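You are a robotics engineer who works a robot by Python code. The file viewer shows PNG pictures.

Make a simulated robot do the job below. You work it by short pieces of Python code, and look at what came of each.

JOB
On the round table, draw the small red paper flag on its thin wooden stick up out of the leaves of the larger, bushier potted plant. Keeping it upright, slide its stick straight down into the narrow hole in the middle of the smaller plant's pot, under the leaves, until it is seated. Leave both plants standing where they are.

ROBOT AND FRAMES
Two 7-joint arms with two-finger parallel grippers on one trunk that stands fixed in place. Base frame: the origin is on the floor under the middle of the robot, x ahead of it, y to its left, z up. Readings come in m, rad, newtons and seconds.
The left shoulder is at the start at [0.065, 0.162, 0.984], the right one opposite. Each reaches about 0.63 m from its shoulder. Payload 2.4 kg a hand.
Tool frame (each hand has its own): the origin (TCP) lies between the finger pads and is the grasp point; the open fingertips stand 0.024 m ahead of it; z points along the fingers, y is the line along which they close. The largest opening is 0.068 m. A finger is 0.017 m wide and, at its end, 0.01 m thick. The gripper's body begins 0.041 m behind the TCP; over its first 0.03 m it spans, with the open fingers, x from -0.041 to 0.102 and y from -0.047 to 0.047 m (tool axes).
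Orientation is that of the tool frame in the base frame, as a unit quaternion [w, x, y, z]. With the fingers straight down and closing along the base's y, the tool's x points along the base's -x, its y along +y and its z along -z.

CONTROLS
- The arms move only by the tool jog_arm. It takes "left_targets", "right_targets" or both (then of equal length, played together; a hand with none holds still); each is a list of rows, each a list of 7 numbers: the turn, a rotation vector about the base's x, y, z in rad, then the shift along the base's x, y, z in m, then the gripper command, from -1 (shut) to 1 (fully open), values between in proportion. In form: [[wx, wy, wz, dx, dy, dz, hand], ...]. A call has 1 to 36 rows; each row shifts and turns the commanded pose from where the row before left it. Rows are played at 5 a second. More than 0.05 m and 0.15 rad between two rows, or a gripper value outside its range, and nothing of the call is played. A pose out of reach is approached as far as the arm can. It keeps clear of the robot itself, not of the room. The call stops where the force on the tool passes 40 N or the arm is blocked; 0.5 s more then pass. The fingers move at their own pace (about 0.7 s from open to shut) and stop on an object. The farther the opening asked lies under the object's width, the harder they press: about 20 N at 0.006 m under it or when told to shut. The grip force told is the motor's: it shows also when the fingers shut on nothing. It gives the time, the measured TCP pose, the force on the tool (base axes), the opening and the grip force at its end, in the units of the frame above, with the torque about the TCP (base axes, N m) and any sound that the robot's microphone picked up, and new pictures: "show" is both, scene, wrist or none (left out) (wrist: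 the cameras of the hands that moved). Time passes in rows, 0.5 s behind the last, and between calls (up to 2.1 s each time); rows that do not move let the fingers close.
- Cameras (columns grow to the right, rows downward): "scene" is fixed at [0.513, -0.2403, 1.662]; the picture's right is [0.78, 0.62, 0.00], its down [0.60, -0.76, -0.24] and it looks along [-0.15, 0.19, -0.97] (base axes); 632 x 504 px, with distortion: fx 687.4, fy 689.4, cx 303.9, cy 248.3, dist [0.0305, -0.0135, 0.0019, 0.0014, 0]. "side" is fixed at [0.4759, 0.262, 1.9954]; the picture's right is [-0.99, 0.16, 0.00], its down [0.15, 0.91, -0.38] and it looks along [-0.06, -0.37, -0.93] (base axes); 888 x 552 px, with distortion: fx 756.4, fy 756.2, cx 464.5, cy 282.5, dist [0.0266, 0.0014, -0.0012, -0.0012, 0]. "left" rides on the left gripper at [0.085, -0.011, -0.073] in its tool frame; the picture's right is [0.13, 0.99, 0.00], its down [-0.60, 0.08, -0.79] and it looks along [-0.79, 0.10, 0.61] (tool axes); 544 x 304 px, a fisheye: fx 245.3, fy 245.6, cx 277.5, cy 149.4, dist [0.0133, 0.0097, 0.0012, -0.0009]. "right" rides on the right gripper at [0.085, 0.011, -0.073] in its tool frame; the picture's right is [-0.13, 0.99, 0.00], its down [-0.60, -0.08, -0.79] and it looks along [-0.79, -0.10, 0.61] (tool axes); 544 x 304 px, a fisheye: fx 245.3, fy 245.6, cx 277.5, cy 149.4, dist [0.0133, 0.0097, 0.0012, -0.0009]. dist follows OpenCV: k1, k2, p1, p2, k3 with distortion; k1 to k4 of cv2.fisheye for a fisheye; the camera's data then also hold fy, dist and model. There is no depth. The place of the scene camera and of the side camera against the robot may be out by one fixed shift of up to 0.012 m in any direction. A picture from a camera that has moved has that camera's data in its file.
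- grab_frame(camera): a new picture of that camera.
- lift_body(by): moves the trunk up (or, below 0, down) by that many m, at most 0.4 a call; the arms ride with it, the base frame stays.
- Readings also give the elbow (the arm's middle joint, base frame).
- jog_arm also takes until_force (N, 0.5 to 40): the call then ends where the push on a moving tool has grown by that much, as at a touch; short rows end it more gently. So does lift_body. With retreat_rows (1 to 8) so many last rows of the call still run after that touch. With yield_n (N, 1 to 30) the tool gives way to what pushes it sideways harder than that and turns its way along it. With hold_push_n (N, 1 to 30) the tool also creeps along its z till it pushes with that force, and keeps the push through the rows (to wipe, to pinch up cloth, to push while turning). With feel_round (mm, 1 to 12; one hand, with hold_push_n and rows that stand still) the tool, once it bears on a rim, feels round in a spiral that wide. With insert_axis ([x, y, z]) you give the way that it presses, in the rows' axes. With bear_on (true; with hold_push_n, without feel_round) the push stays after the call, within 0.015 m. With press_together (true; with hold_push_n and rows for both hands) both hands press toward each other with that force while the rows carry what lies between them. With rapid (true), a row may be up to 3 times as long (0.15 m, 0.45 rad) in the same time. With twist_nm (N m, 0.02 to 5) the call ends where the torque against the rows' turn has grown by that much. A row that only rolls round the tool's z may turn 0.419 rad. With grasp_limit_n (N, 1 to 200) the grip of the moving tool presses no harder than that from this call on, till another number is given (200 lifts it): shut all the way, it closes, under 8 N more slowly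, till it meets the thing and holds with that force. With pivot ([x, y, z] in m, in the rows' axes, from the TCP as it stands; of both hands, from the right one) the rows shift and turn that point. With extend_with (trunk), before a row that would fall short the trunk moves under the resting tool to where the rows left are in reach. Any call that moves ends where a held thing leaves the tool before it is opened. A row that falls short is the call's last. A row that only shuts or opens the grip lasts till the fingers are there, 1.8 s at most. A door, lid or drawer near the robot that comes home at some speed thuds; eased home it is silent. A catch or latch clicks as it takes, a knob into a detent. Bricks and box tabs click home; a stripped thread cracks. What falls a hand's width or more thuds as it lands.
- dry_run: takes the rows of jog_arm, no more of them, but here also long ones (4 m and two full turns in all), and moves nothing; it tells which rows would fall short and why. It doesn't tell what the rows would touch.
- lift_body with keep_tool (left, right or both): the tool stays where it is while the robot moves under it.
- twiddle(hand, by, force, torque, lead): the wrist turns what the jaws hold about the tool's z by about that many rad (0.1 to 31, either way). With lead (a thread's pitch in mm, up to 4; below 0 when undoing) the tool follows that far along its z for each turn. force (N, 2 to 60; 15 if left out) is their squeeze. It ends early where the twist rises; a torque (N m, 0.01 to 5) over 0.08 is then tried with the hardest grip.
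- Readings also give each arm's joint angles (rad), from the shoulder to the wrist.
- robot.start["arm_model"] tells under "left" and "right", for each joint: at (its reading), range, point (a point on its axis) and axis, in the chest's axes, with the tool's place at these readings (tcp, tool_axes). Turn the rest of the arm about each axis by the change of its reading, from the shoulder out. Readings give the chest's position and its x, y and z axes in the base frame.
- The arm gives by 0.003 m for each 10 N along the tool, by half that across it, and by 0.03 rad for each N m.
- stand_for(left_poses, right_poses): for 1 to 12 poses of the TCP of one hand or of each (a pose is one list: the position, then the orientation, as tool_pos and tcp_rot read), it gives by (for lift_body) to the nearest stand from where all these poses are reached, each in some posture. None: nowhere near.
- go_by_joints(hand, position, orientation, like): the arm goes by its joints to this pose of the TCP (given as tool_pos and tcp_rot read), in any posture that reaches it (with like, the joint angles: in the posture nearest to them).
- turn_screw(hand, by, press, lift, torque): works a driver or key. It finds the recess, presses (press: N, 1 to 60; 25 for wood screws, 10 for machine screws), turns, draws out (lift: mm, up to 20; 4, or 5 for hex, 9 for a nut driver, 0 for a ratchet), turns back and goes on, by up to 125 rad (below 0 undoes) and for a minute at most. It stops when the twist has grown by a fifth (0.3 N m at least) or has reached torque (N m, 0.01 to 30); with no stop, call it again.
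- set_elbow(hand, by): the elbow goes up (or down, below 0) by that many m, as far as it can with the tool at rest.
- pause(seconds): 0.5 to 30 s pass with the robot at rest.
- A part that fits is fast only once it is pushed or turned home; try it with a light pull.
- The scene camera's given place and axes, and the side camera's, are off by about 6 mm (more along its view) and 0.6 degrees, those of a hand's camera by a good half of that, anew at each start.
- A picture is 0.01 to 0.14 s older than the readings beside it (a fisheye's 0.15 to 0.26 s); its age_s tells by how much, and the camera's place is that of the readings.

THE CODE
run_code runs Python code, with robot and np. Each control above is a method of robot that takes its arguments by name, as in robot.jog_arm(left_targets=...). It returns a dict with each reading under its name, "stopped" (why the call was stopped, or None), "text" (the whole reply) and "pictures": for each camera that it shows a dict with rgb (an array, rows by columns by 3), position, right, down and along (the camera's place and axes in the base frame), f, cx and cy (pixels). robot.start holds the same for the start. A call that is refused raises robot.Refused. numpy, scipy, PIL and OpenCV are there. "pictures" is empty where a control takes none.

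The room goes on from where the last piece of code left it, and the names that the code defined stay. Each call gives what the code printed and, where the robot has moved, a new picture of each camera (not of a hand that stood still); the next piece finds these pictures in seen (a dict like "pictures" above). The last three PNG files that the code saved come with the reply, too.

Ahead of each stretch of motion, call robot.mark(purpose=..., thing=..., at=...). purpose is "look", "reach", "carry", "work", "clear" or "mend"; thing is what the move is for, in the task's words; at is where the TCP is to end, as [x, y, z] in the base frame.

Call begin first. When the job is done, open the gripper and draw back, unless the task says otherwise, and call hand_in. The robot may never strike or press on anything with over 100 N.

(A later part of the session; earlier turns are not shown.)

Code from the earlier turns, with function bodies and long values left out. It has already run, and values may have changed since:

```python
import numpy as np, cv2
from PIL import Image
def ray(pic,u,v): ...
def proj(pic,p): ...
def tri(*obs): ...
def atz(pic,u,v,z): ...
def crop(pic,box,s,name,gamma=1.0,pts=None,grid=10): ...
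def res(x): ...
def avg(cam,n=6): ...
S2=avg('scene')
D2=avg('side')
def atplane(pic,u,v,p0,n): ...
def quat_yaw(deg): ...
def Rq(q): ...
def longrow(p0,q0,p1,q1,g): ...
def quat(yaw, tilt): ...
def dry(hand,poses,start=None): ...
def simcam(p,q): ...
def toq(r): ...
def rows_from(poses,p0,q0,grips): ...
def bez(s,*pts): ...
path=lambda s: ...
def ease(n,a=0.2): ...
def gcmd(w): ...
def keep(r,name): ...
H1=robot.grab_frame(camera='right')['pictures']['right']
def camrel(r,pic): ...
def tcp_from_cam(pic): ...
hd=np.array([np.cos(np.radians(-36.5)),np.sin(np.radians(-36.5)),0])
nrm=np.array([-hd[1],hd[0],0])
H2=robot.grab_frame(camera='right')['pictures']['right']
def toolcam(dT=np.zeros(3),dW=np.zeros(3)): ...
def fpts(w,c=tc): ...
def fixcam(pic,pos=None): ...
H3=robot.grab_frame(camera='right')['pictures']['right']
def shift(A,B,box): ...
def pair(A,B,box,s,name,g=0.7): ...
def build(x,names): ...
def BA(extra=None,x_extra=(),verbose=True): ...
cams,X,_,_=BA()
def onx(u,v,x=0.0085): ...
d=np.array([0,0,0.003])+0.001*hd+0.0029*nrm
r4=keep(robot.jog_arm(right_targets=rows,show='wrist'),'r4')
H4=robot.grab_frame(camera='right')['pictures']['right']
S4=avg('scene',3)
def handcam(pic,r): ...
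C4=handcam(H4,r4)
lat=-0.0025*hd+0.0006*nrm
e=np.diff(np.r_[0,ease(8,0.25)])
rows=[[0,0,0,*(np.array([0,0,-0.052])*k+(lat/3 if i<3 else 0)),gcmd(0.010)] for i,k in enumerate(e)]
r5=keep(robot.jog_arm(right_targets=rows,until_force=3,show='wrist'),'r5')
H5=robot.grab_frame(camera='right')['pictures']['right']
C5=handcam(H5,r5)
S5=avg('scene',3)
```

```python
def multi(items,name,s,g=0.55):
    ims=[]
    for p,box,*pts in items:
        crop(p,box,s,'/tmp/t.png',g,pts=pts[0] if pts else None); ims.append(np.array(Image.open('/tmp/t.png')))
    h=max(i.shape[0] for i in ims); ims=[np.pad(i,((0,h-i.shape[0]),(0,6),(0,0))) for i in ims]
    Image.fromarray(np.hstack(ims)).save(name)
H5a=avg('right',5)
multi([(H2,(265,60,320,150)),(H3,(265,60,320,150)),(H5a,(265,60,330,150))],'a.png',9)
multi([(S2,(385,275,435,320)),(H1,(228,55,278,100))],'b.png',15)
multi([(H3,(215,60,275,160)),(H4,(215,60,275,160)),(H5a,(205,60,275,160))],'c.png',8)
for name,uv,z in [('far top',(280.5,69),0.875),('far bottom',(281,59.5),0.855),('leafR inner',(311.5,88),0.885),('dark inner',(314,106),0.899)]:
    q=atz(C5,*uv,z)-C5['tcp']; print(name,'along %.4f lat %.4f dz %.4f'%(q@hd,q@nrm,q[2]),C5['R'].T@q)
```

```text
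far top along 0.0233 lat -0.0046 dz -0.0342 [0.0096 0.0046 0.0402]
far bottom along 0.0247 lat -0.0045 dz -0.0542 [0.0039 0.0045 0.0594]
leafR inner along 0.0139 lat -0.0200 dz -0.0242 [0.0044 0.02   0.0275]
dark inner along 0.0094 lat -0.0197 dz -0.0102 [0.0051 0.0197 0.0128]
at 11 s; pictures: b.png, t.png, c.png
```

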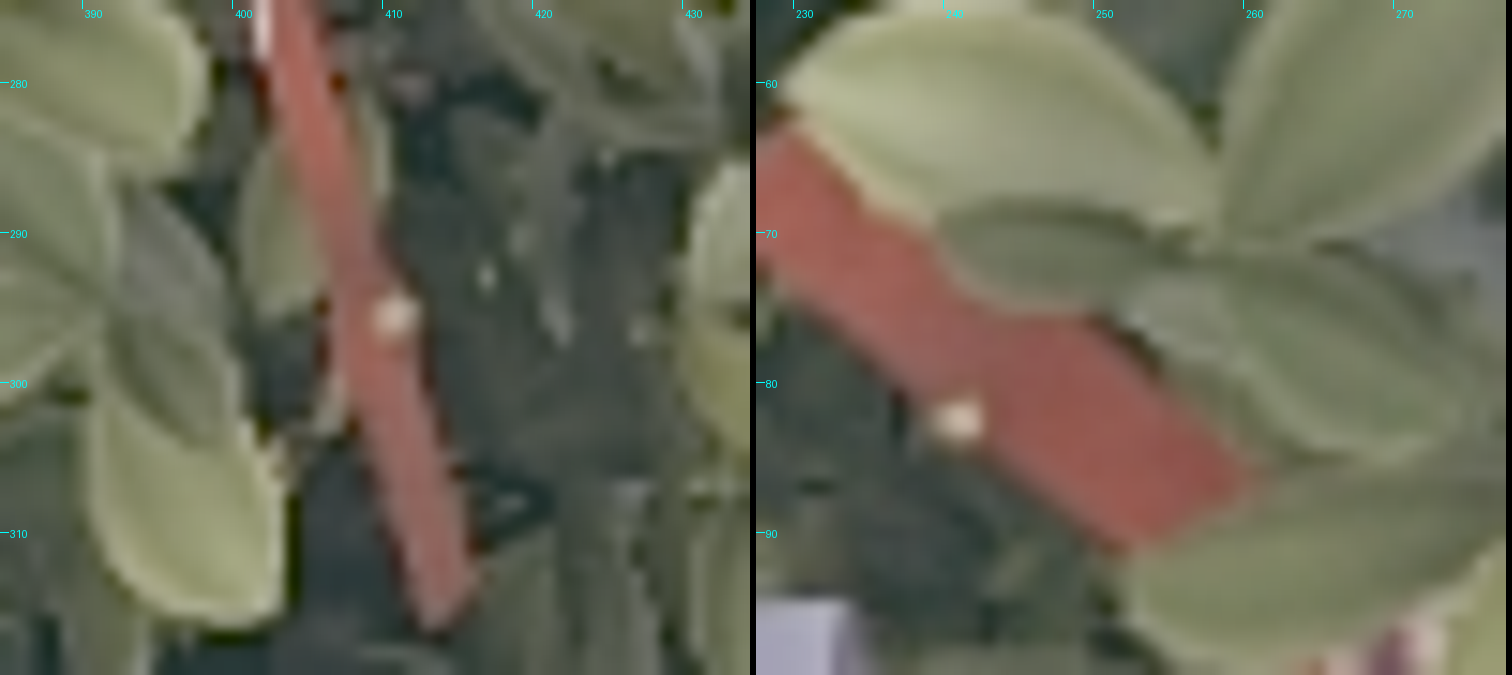

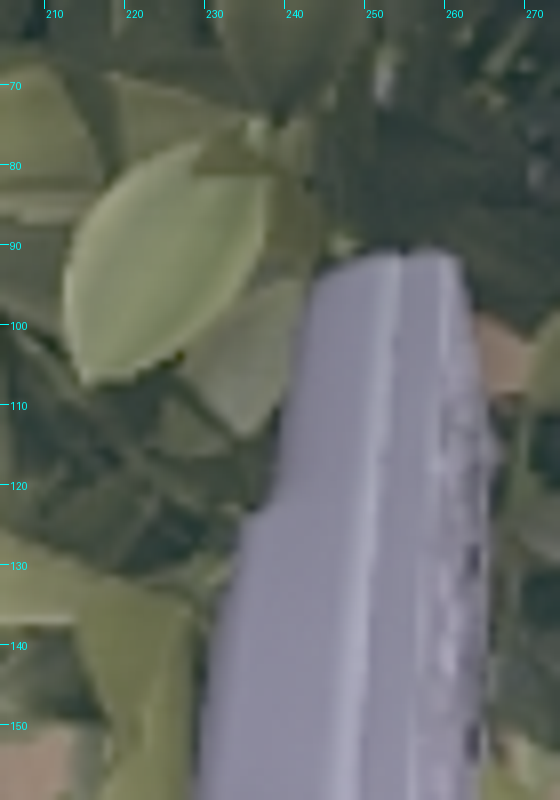

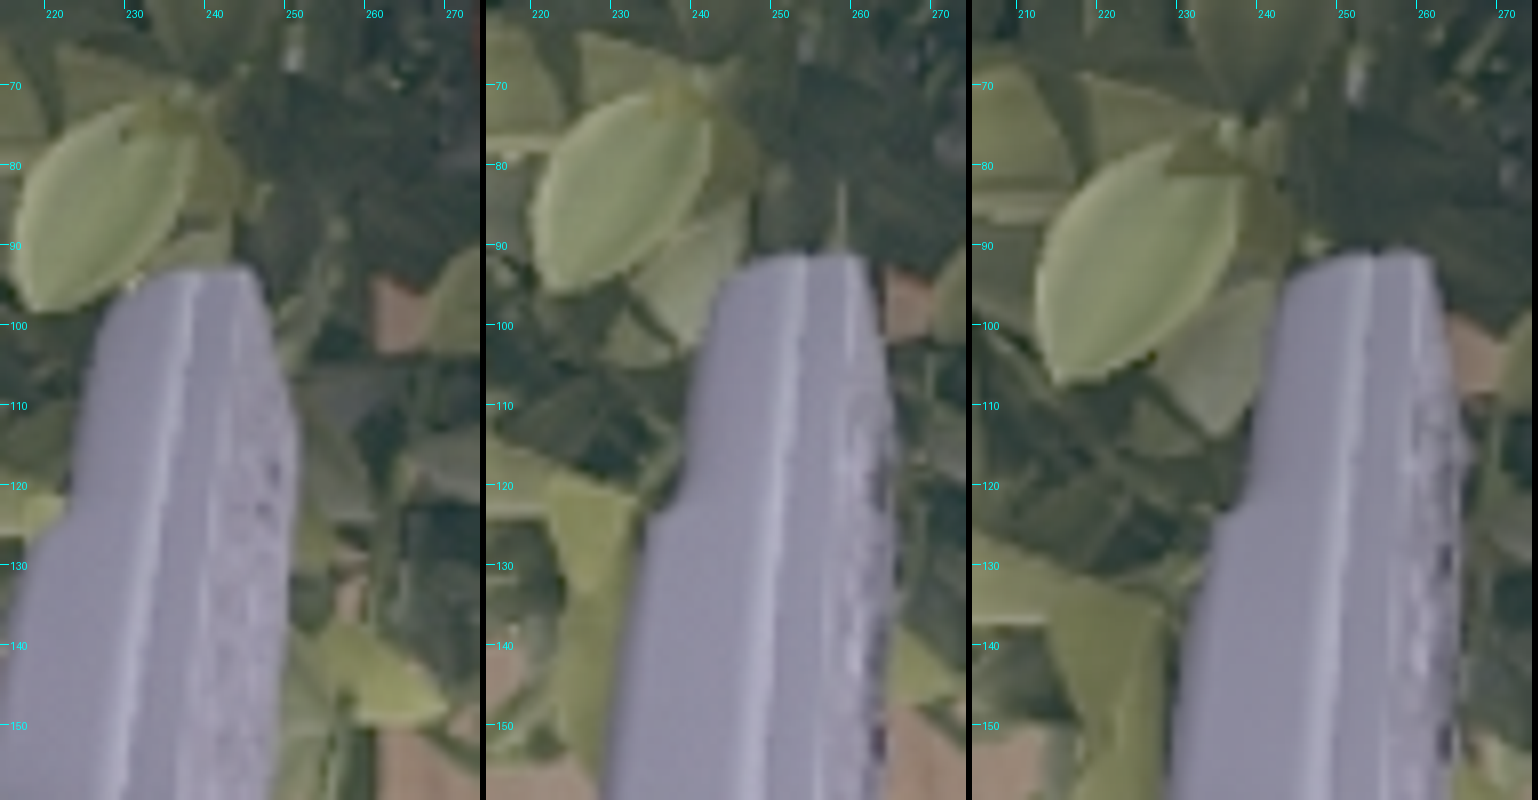

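```python
def cropim(pic,box,s,g,pts=None):
    import io
    b=io.BytesIO(); b.name='x.bmp'
    crop(pic,box,s,b,g,pts=pts); b.seek(0); return np.array(Image.open(b).convert('RGB'))
def multi(items,name,s,g=0.55):
    ims=[cropim(p,box,s,g,pts[0] if pts else None) for p,box,*pts in items]
    h=max(i.shape[0] for i in ims); ims=[np.pad(i,((0,h-i.shape[0]),(0,6),(0,0))) for i in ims]
    Image.fromarray(np.hstack(ims)).save(name)
r=robot.pause(seconds=1.5); print(r['right_force'],r['right_moment'],r['right_tool_pos'],r['left_force'],r['left_moment'])
multi([(H2,(265,60,320,150)),(H3,(265,60,320,150)),(H5a,(265,60,330,150))],'a.png',9)
S5=avg('scene',5)
multi([(S2,(385,275,440,325)),(S5,(385,275,440,325))],'b.png',14)
for nm,obs in [('grey edge',[(cams['S'],399.5,297),(cams['H1'],251.5,74)]),('grey edge2',[(cams['S'],399.5,297),(cams['H2'],295.5,95)])]:
    p,e=tri(*obs); q=p-X['top']; print(nm,p,e,q@hd,q@nrm)
```

```text
[0.4, -0.6, -0.1] [0.0, 0.0, -0.01] [0.5186, -0.0485, 0.9092] [0.2, -0.4, 0.2] [0.0, -0.02, -0.01]
grey edge [ 0.5127 -0.0621  0.87  ] [0.00022826123157473904, 0.0002282612315748159] -0.002355281006996033 -0.011809982771125781
grey edge2 [ 0.5128 -0.0628  0.8781] [0.0012922108804140685, 0.0012922108804140806] -0.0018784597647140942 -0.012283975158713519
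at 12 s; pictures: scene, side, a.png, b.png
```

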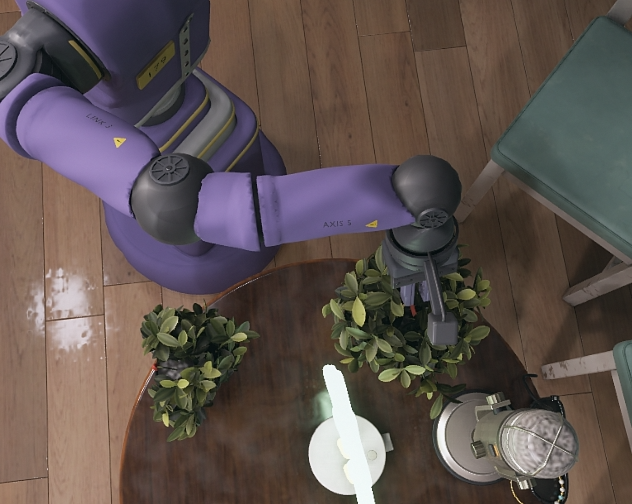

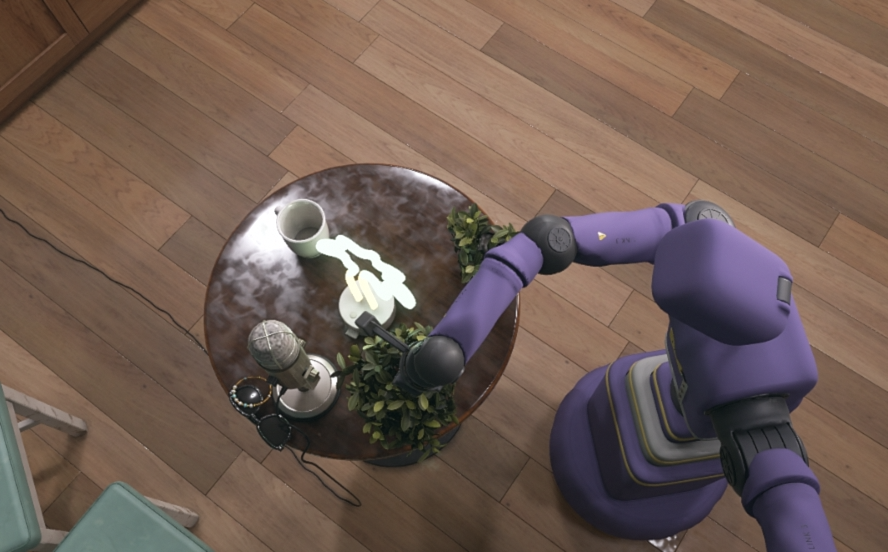

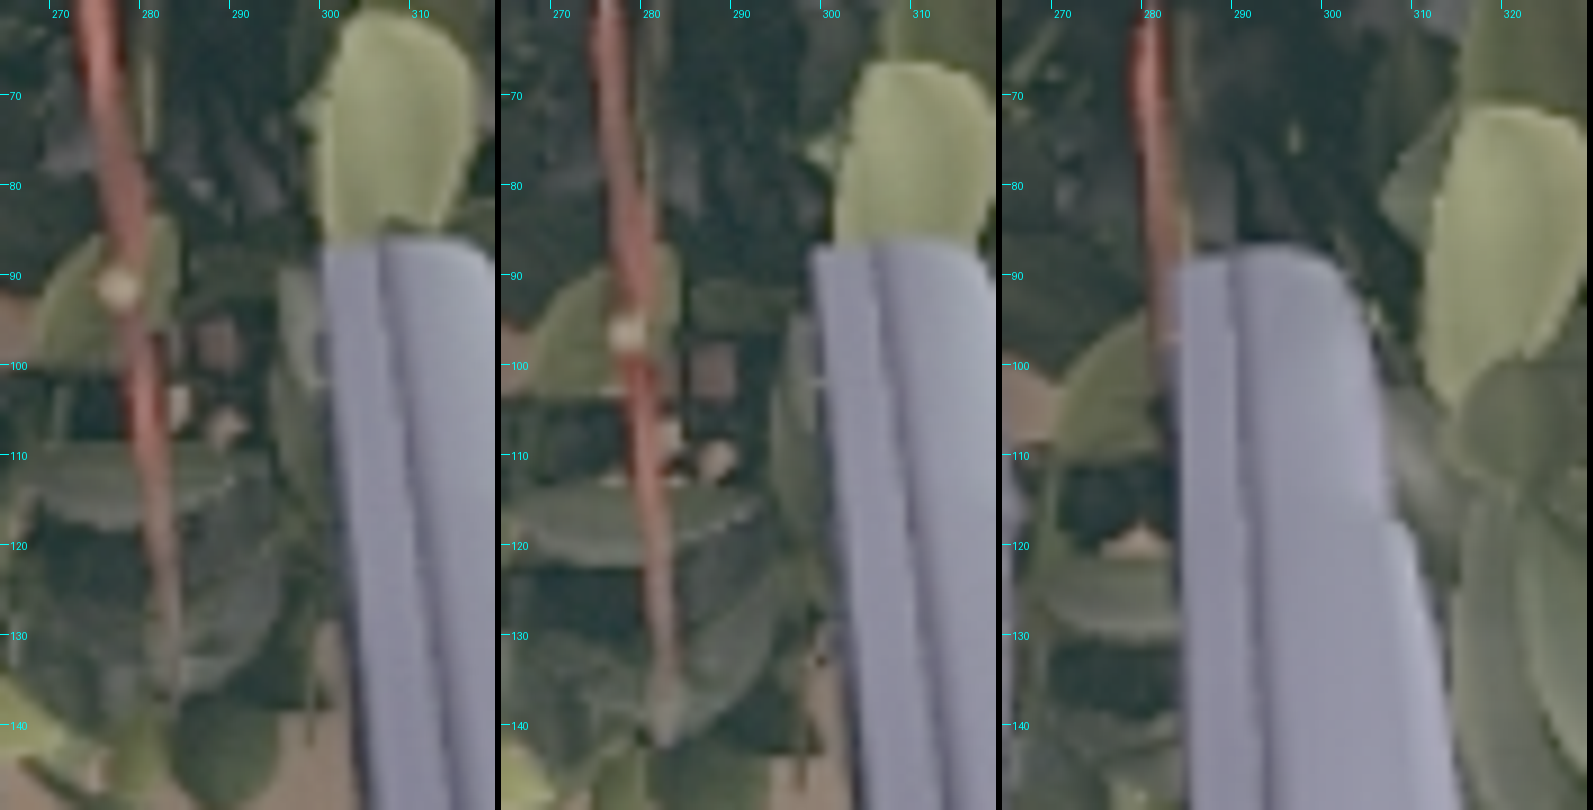

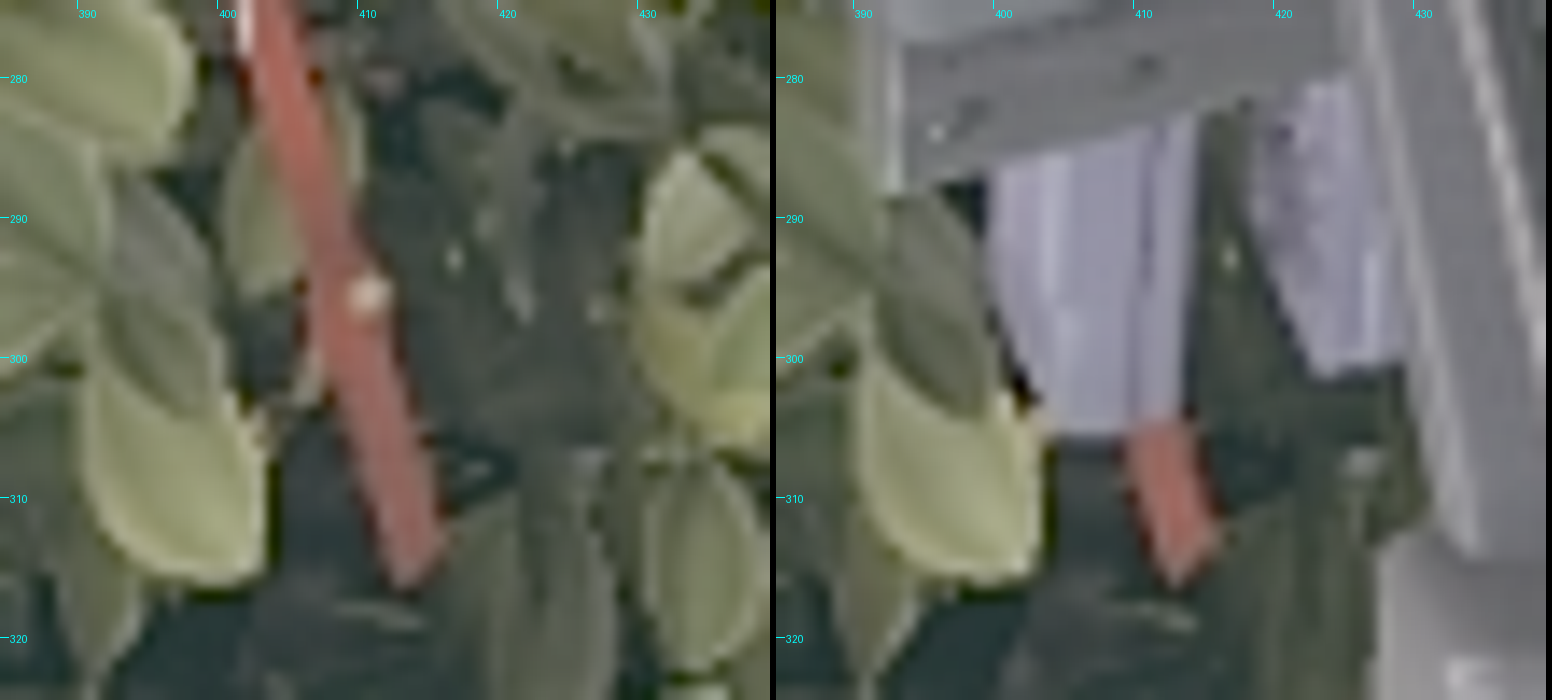

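```python
def rel(p): q=p-X['top']; return 'along %.4f lat %.4f z %.4f'%(q@hd,q@nrm,p[2])
for nm,obs in [('L edge-on tip',[(cams['S'],422,297),(cams['H2'],256.5,81)]),('L edge-on base',[(cams['S'],421.5,284),(cams['H2'],251,102)]),
               ('L tip S-D',[(cams['S'],422,297),(cams['D'],413,381.5)]),
               ('left grey leaf tip',[(C4,239,103),(C5,235,114),(cams['S'],433,285)]),
               ('left olive',[(C4,248,80),(C5,244,88),(cams['S'],430,300)]),
               ('under flag leaf',[(cams['S'],402,295),(cams['H2'],283,84)])]:
    p,e=tri(*obs); print(nm,np.round(e,4),rel(p))
# overlay: finger footprints at several heights on the early pictures
def foot(z,latc,a0=-0.0035,w=0.0103):
    pts=[]
    for s_ in (-1,1):
        for a in (a0+0.0007,a0+0.0165):
            for l in (w/2,w/2+0.01): pts.append(X['top']*[1,1,0]+[0,0,z]+hd*a+nrm*(latc+s_*l))
    return pts
F=foot(0.884,0.004)
multi([(S2,(390,275,440,320),[proj(cams['S'],p) for p in F]),(H2,(235,60,315,125),[proj(cams['H2'],p) for p in F])],'a.png',12)
multi([(D2,(385,355,430,400),[proj(cams['D'],p) for p in F]),(H1,(205,60,275,120),[proj(cams['H1'],p) for p in F])],'b.png',13)
```

```text
L edge-on tip [0.0001 0.0001] along 0.0017 lat 0.0174 z 0.8494
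L edge-on base [0.0015 0.0015] along -0.0127 lat 0.0218 z 0.8546
L tip S-D [0.0098 0.0098] along -0.0051 lat 0.0098 z 0.8570
left grey leaf tip [0.0014 0.0009 0.0006] along -0.0049 lat 0.0285 z 0.8770
left olive [0.0011 0.0008 0.0005] along 0.0111 lat 0.0193 z 0.8801
under flag leaf [0.0002 0.0002] along -0.0090 lat -0.0013 z 0.8296
at 12 s; pictures: a.png, b.png
```

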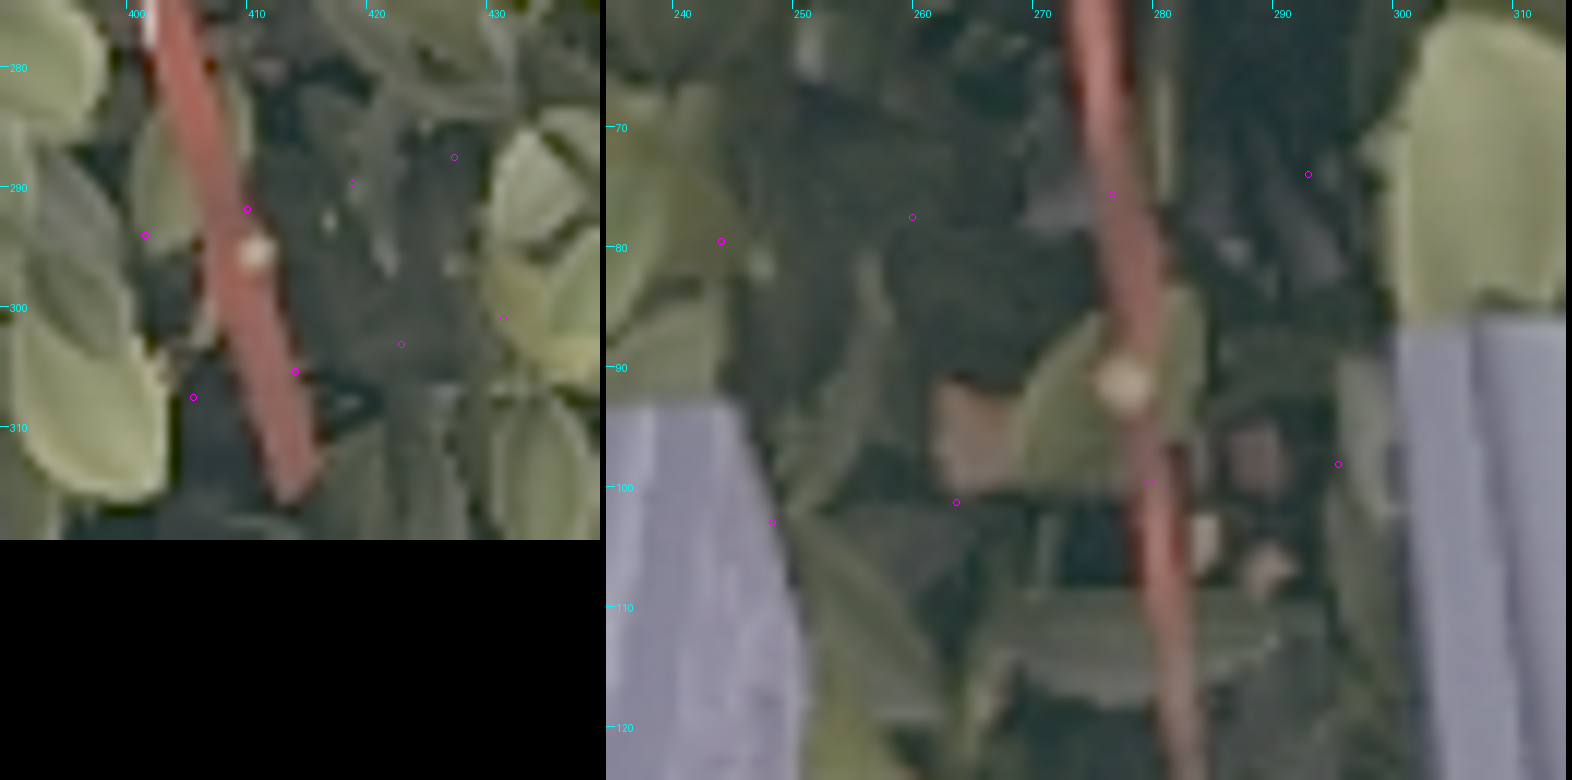

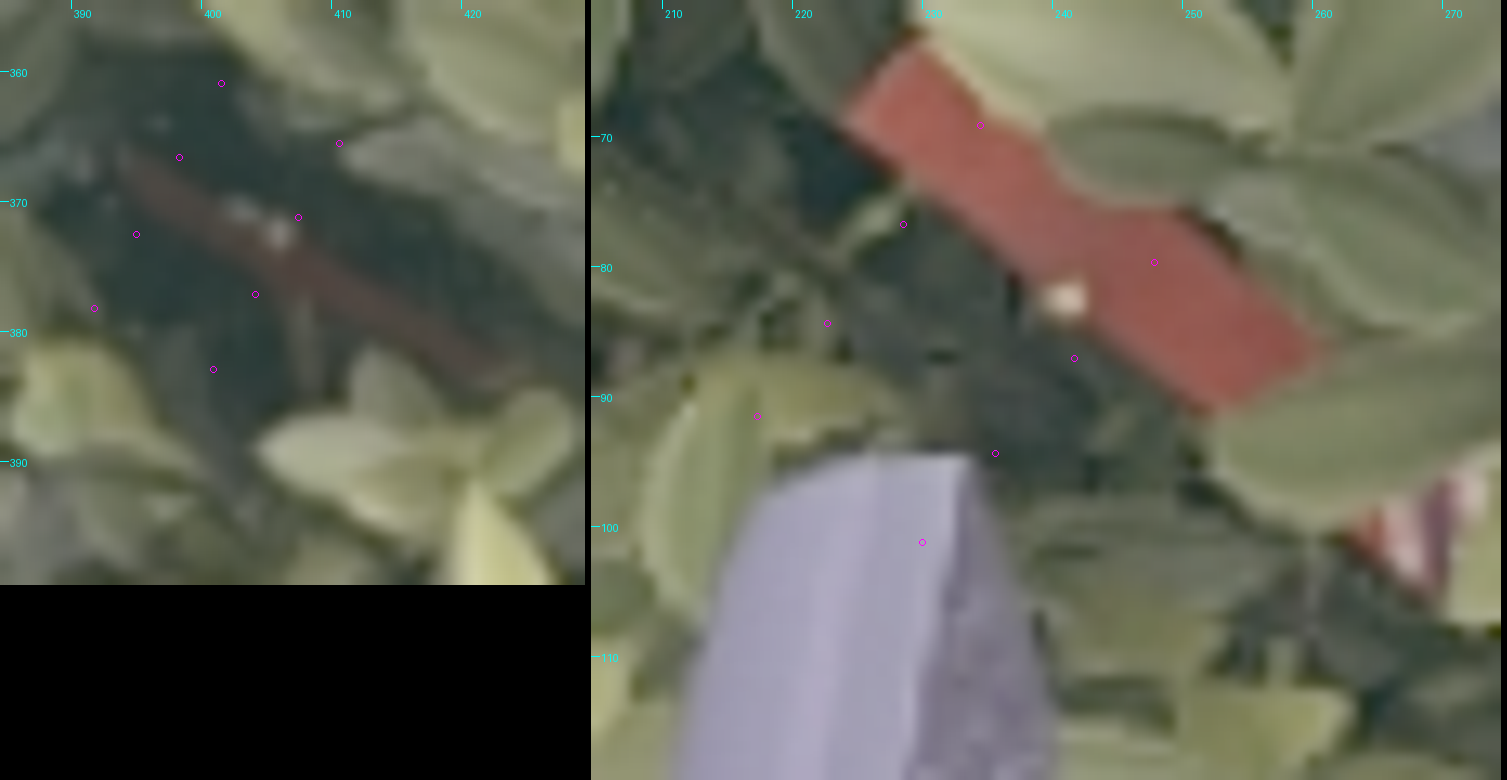

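```python
lat=-0.0025*nrm
rows=[[0,0,0,*(lat*0.5),gcmd(0.006)],[0,0,0,*(lat*0.5),gcmd(0.006)]]+[[0,0,0,0,0,-dz,gcmd(0.006)] for dz in (0.002,0.003,0.003,0.003,0.004,0.005,0.005,0.005)]
robot.mark(purpose='reach',thing='red paper flag',at=[float(x) for x in C5['tcp']+lat+[0,0,-0.03]])
r6=keep(robot.jog_arm(right_targets=rows,until_force=3.5,show='wrist'),'r6')
H6=robot.grab_frame(camera='right')['pictures']['right']
C6=handcam(H6,r6); print(C6['tcp'])
crop(H6,(220,40,340,210),6,'a.png',0.6)
S6=avg('scene',3)
for box in [(330,290,380,340),(375,345,430,390),(455,280,492,310)]: print(shift(S4,S6,box))
multi([(S5,(385,275,440,325)),(S6,(385,275,440,325))],'b.png',14)
```

```text
time_s: 13.8
left_tool_pos: [0.3167, 0.2935, 0.9472]
left_tcp_rot: [-0.001, 0.0, 1.0, -0.001]
left_force: [0.4, 0.0, -0.3]
left_moment: [0.02, -0.01, -0.01]
left_grip_width: 0.0679
left_grip_force: 0.1
left_joint angles: [0.082, 2.086, 0.293, 1.922, 2.107, -1.545, 0.447]
left_elbow: [0.0976, 0.3635, 1.1091]
right_tool_pos: [0.5175, -0.0506, 0.9075]
right_tcp_rot: [0.059, 0.935, -0.306, 0.171]
right_force: [-0.3, -0.2, 2.0]
right_moment: [0.03, 0.03, 0.01]
right_grip_width: 0.0061
right_grip_force: 0.0
right_joint angles: [2.079, 0.094, -1.843, 0.949, 1.606, -1.525, -1.688]
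right_elbow: [0.2952, -0.1583, 1.0588]
right joints allow a turn about the tool's z of: [4.712, -1.222]
trunk travel left (down, up): [-0.202, 0.647]
chest position: [0.0499, 0.0023, 0.9891]
chest axes: [[0.9821, -0.0004, -0.1881], [0.0, 1.0, -0.0018], [0.1881, 0.0017, 0.9821]]
stopped in row 4 (right hand): the force on the tool changed by as much as was asked; the commanded pose now lies on the row's line, as far along as the tool got
[ 0.5177 -0.0505  0.9084]
(array([-0.36,  2.12], dtype=float32), 0.938)
(array([1.97, 0.16], dtype=float32), 0.902)
(array([-1.52, -2.96], dtype=float32), 0.93)
at 14 s; pictures: scene, right, side, a.png, b.png
```

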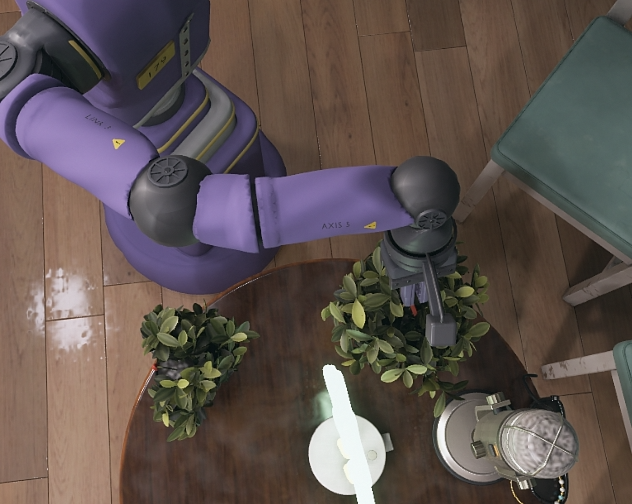

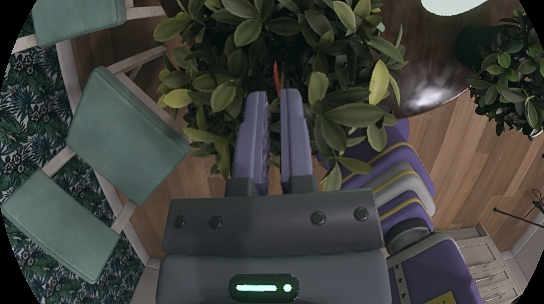

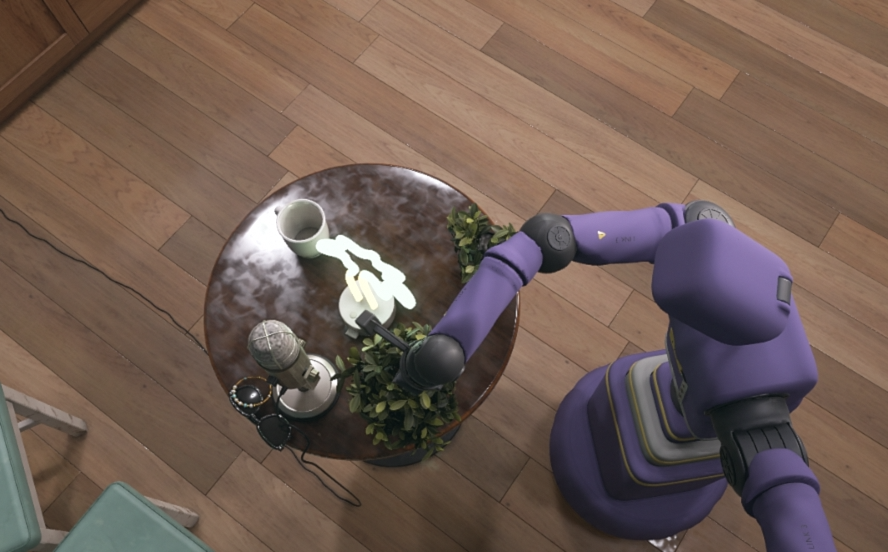

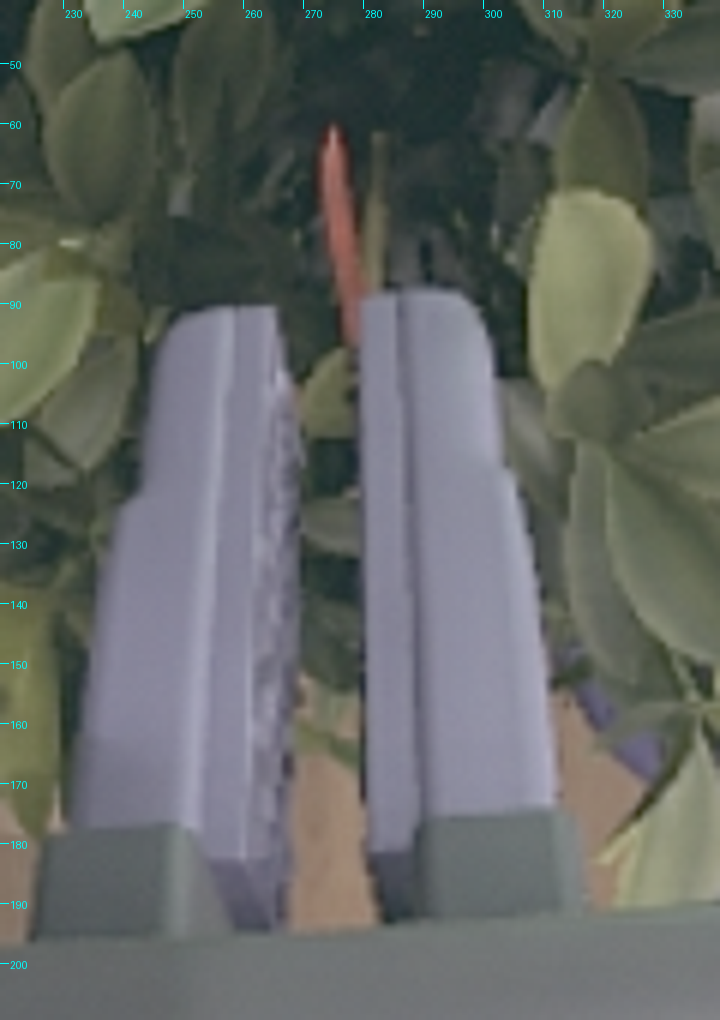

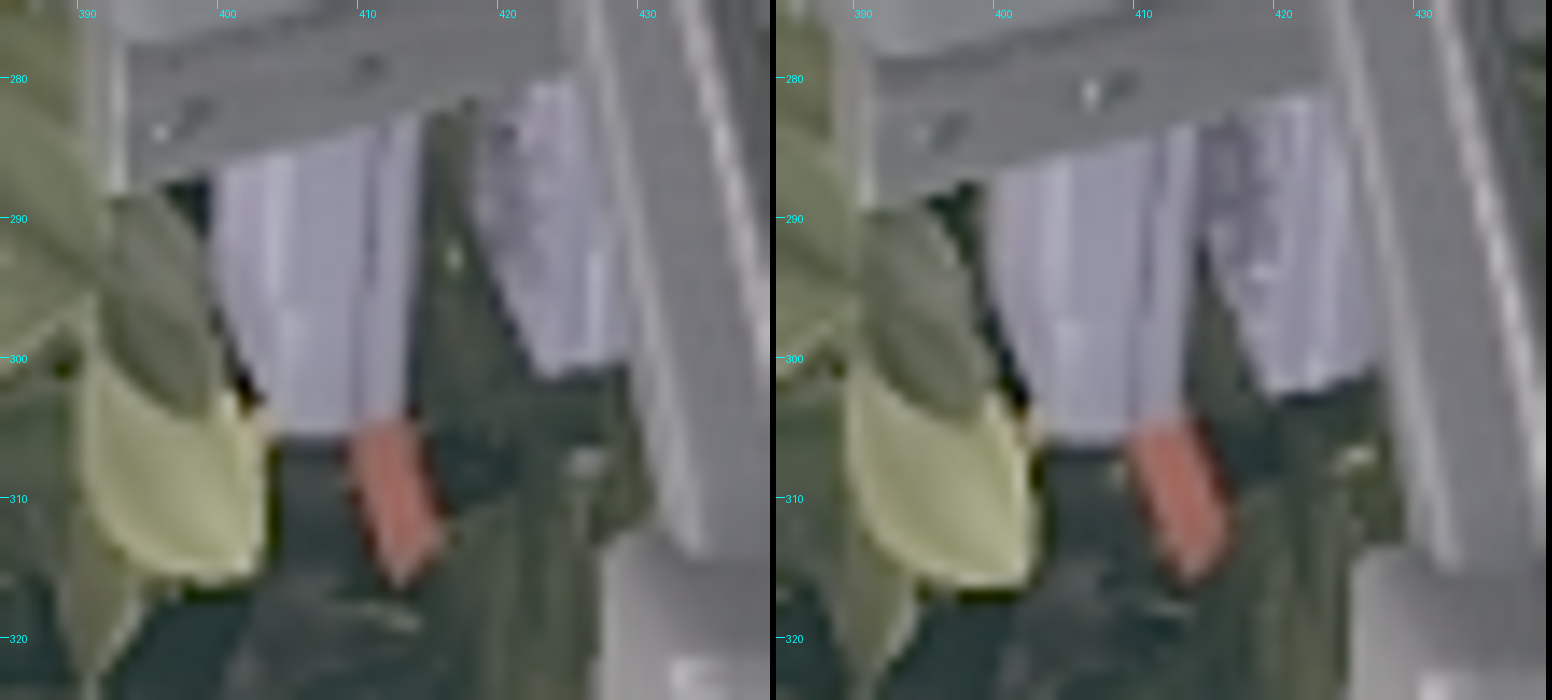

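```python
H6a=avg('right',5); S6=avg('scene',5)
def redc(pic,v,u0,u1):
    a=pic['rgb'][v,u0:u1].astype(float); w=np.clip(a[:,0]-a[:,1]-8,0,None); return u0+(w*np.arange(len(w))).sum()/max(w.sum(),1e-6), w.sum()
for nm,pic,C in (('H2',H2,cams['H2']),('H4',H4,C4),('H5',H5a,C5),('H6',H6a,C6)):
    out=[]
    for v in (62,66,70,75,80,85,100,110,120):
        u,w=redc(pic,v,268,290)
        if w>30:
            q=atz(C,u,v,0.872); out.append((v,round(u,1),round((q-C['tcp'])@hd*1000,1),round((q-C['tcp'])@nrm*1000,1)))
    print(nm,'tcp',rel(C['tcp']),[tuple(map(float,o)) for o in out])
for v,u in ((62,283),(72,282.3),(84,281.5)):
    o,d=ray(C6,u,v); a=(X['top']-o)@hd/(d@hd); q=o+d*a; print(v,q[2],(q-C6['tcp'])@nrm)
multi([(H6a,(225,25,345,130))],'a.png',10,0.45)
multi([(S6,(385,285,445,340))],'b.png',16,0.45)
```

```text
H2 tcp along -0.0031 lat -0.0001 z 0.9321 [(62.0, 275.2, 22.3, -0.3), (66.0, 275.6, 19.6, -0.2), (70.0, 276.1, 16.9, -0.2), (75.0, 277.1, 13.4, -0.4), (80.0, 278.4, 9.9, -0.9), (85.0, 279.0, 6.4, -0.9), (100.0, 280.2, -4.4, -0.4), (110.0, 281.2, -11.9, -0.2)]
H4 tcp along -0.0030 lat 0.0027 z 0.9310 [(62.0, 279.3, 22.2, -2.9), (66.0, 279.5, 19.6, -2.8), (70.0, 280.0, 16.9, -2.8), (75.0, 280.8, 13.5, -2.9), (80.0, 281.3, 10.0, -2.8), (85.0, 282.3, 6.5, -3.1)]
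H5 tcp along -0.0059 lat 0.0029 z 0.9092 [(62.0, 281.0, 26.5, -5.2), (66.0, 280.8, 24.3, -4.8), (70.0, 280.7, 22.0, -4.5), (75.0, 281.4, 19.0, -4.6), (80.0, 281.9, 16.1, -4.5), (85.0, 282.5, 13.1, -4.5)]
H6 tcp along -0.0053 lat 0.0005 z 0.9084 [(62.0, 275.1, 27.0, -2.1), (66.0, 275.1, 24.8, -1.8), (70.0, 275.1, 22.5, -1.6), (75.0, 275.9, 19.6, -1.6), (80.0, 276.7, 16.6, -1.7), (85.0, 277.8, 13.6, -2.0)]
62 0.766227251618201 -0.002184978016642651
72 0.8077766892769309 -0.002311764871046588
84 0.8426302623005142 -0.0024455114755553304
at 14 s; pictures: a.png, b.png
```

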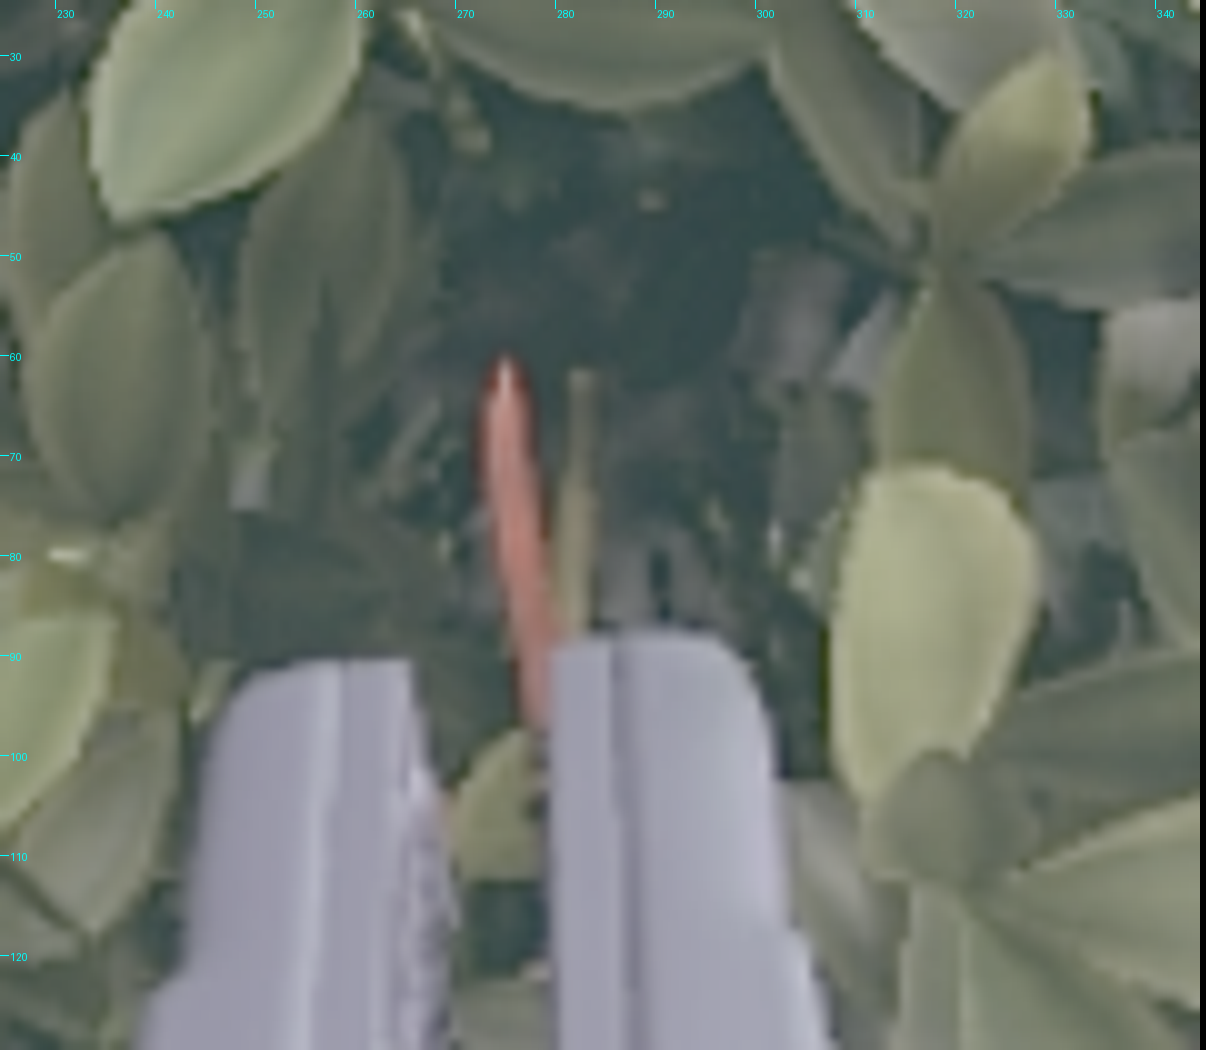

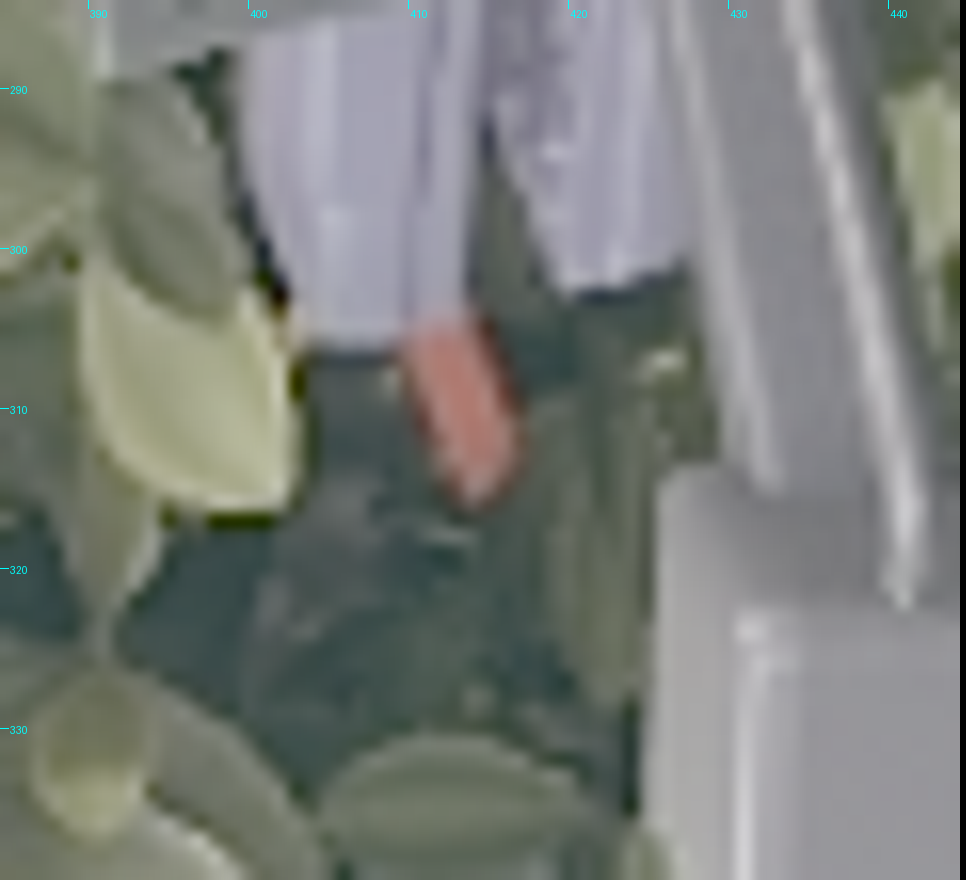

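```python
a=0.0163*hd
rows=[[0,0,0,0,0,0.003,gcmd(0.006)],[0,0,0,*(a*0.35),gcmd(0.006)],[0,0,0,*(a*0.4),gcmd(0.006)],[0,0,0,*(a*0.25),gcmd(0.006)]]
robot.mark(purpose='mend',thing='red paper flag',at=[float(x) for x in C6['tcp']+a+[0,0,0.003]])
r7=keep(robot.jog_arm(right_targets=rows,until_force=4,show='wrist'),'r7')
H7=avg('right',4); C7=handcam(H7,r7); print(C7['tcp'],rel(C7['tcp']))
crop(H7,(220,40,340,210),6,'a.png',0.55)
S7=avg('scene',3)
for box in [(330,290,380,340),(375,345,430,390),(455,280,492,310)]: print(shift(S6,S7,box))
multi([(S6,(385,275,440,335)),(S7,(385,275,440,335))],'b.png',14)
```

```text
time_s: 15.1
left_tool_pos: [0.3167, 0.2935, 0.9472]
left_tcp_rot: [-0.001, 0.0, 1.0, -0.001]
left_force: [0.2, 0.3, 0.2]
left_moment: [-0.01, -0.02, 0.01]
left_grip_width: 0.0679
left_grip_force: 0.0
left_joint angles: [0.086, 2.084, 0.291, 1.922, 2.107, -1.545, 0.449]
left_elbow: [0.0976, 0.3635, 1.1091]
right_tool_pos: [0.5301, -0.0601, 0.9118]
right_tcp_rot: [0.059, 0.935, -0.307, 0.17]
right_force: [-0.1, -0.5, 0.0]
right_moment: [-0.02, -0.01, 0.01]
right_grip_width: 0.0061
right_grip_force: 0.0
right_joint angles: [2.059, 0.066, -1.836, 0.822, 1.6, -1.527, -1.784]
right_elbow: [0.2945, -0.1531, 1.0526]
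right joints allow a turn about the tool's z of: [4.712, -1.047]
trunk travel left (down, up): [-0.202, 0.647]
chest position: [0.0502, 0.0022, 0.9891]
chest axes: [[0.9821, -0.0003, -0.1885], [0.0, 1.0, -0.0017], [0.1885, 0.0017, 0.9821]]
[ 0.5302 -0.0596  0.9112] along 0.0103 lat 0.0007 z 0.9112
(array([0.01, 0.02], dtype=float32), 0.999)
(array([-0.01,  0.01], dtype=float32), 0.999)
(array([0.02, 0.01], dtype=float32), 0.977)
at 15 s; pictures: scene, right, side, a.png, b.png
```

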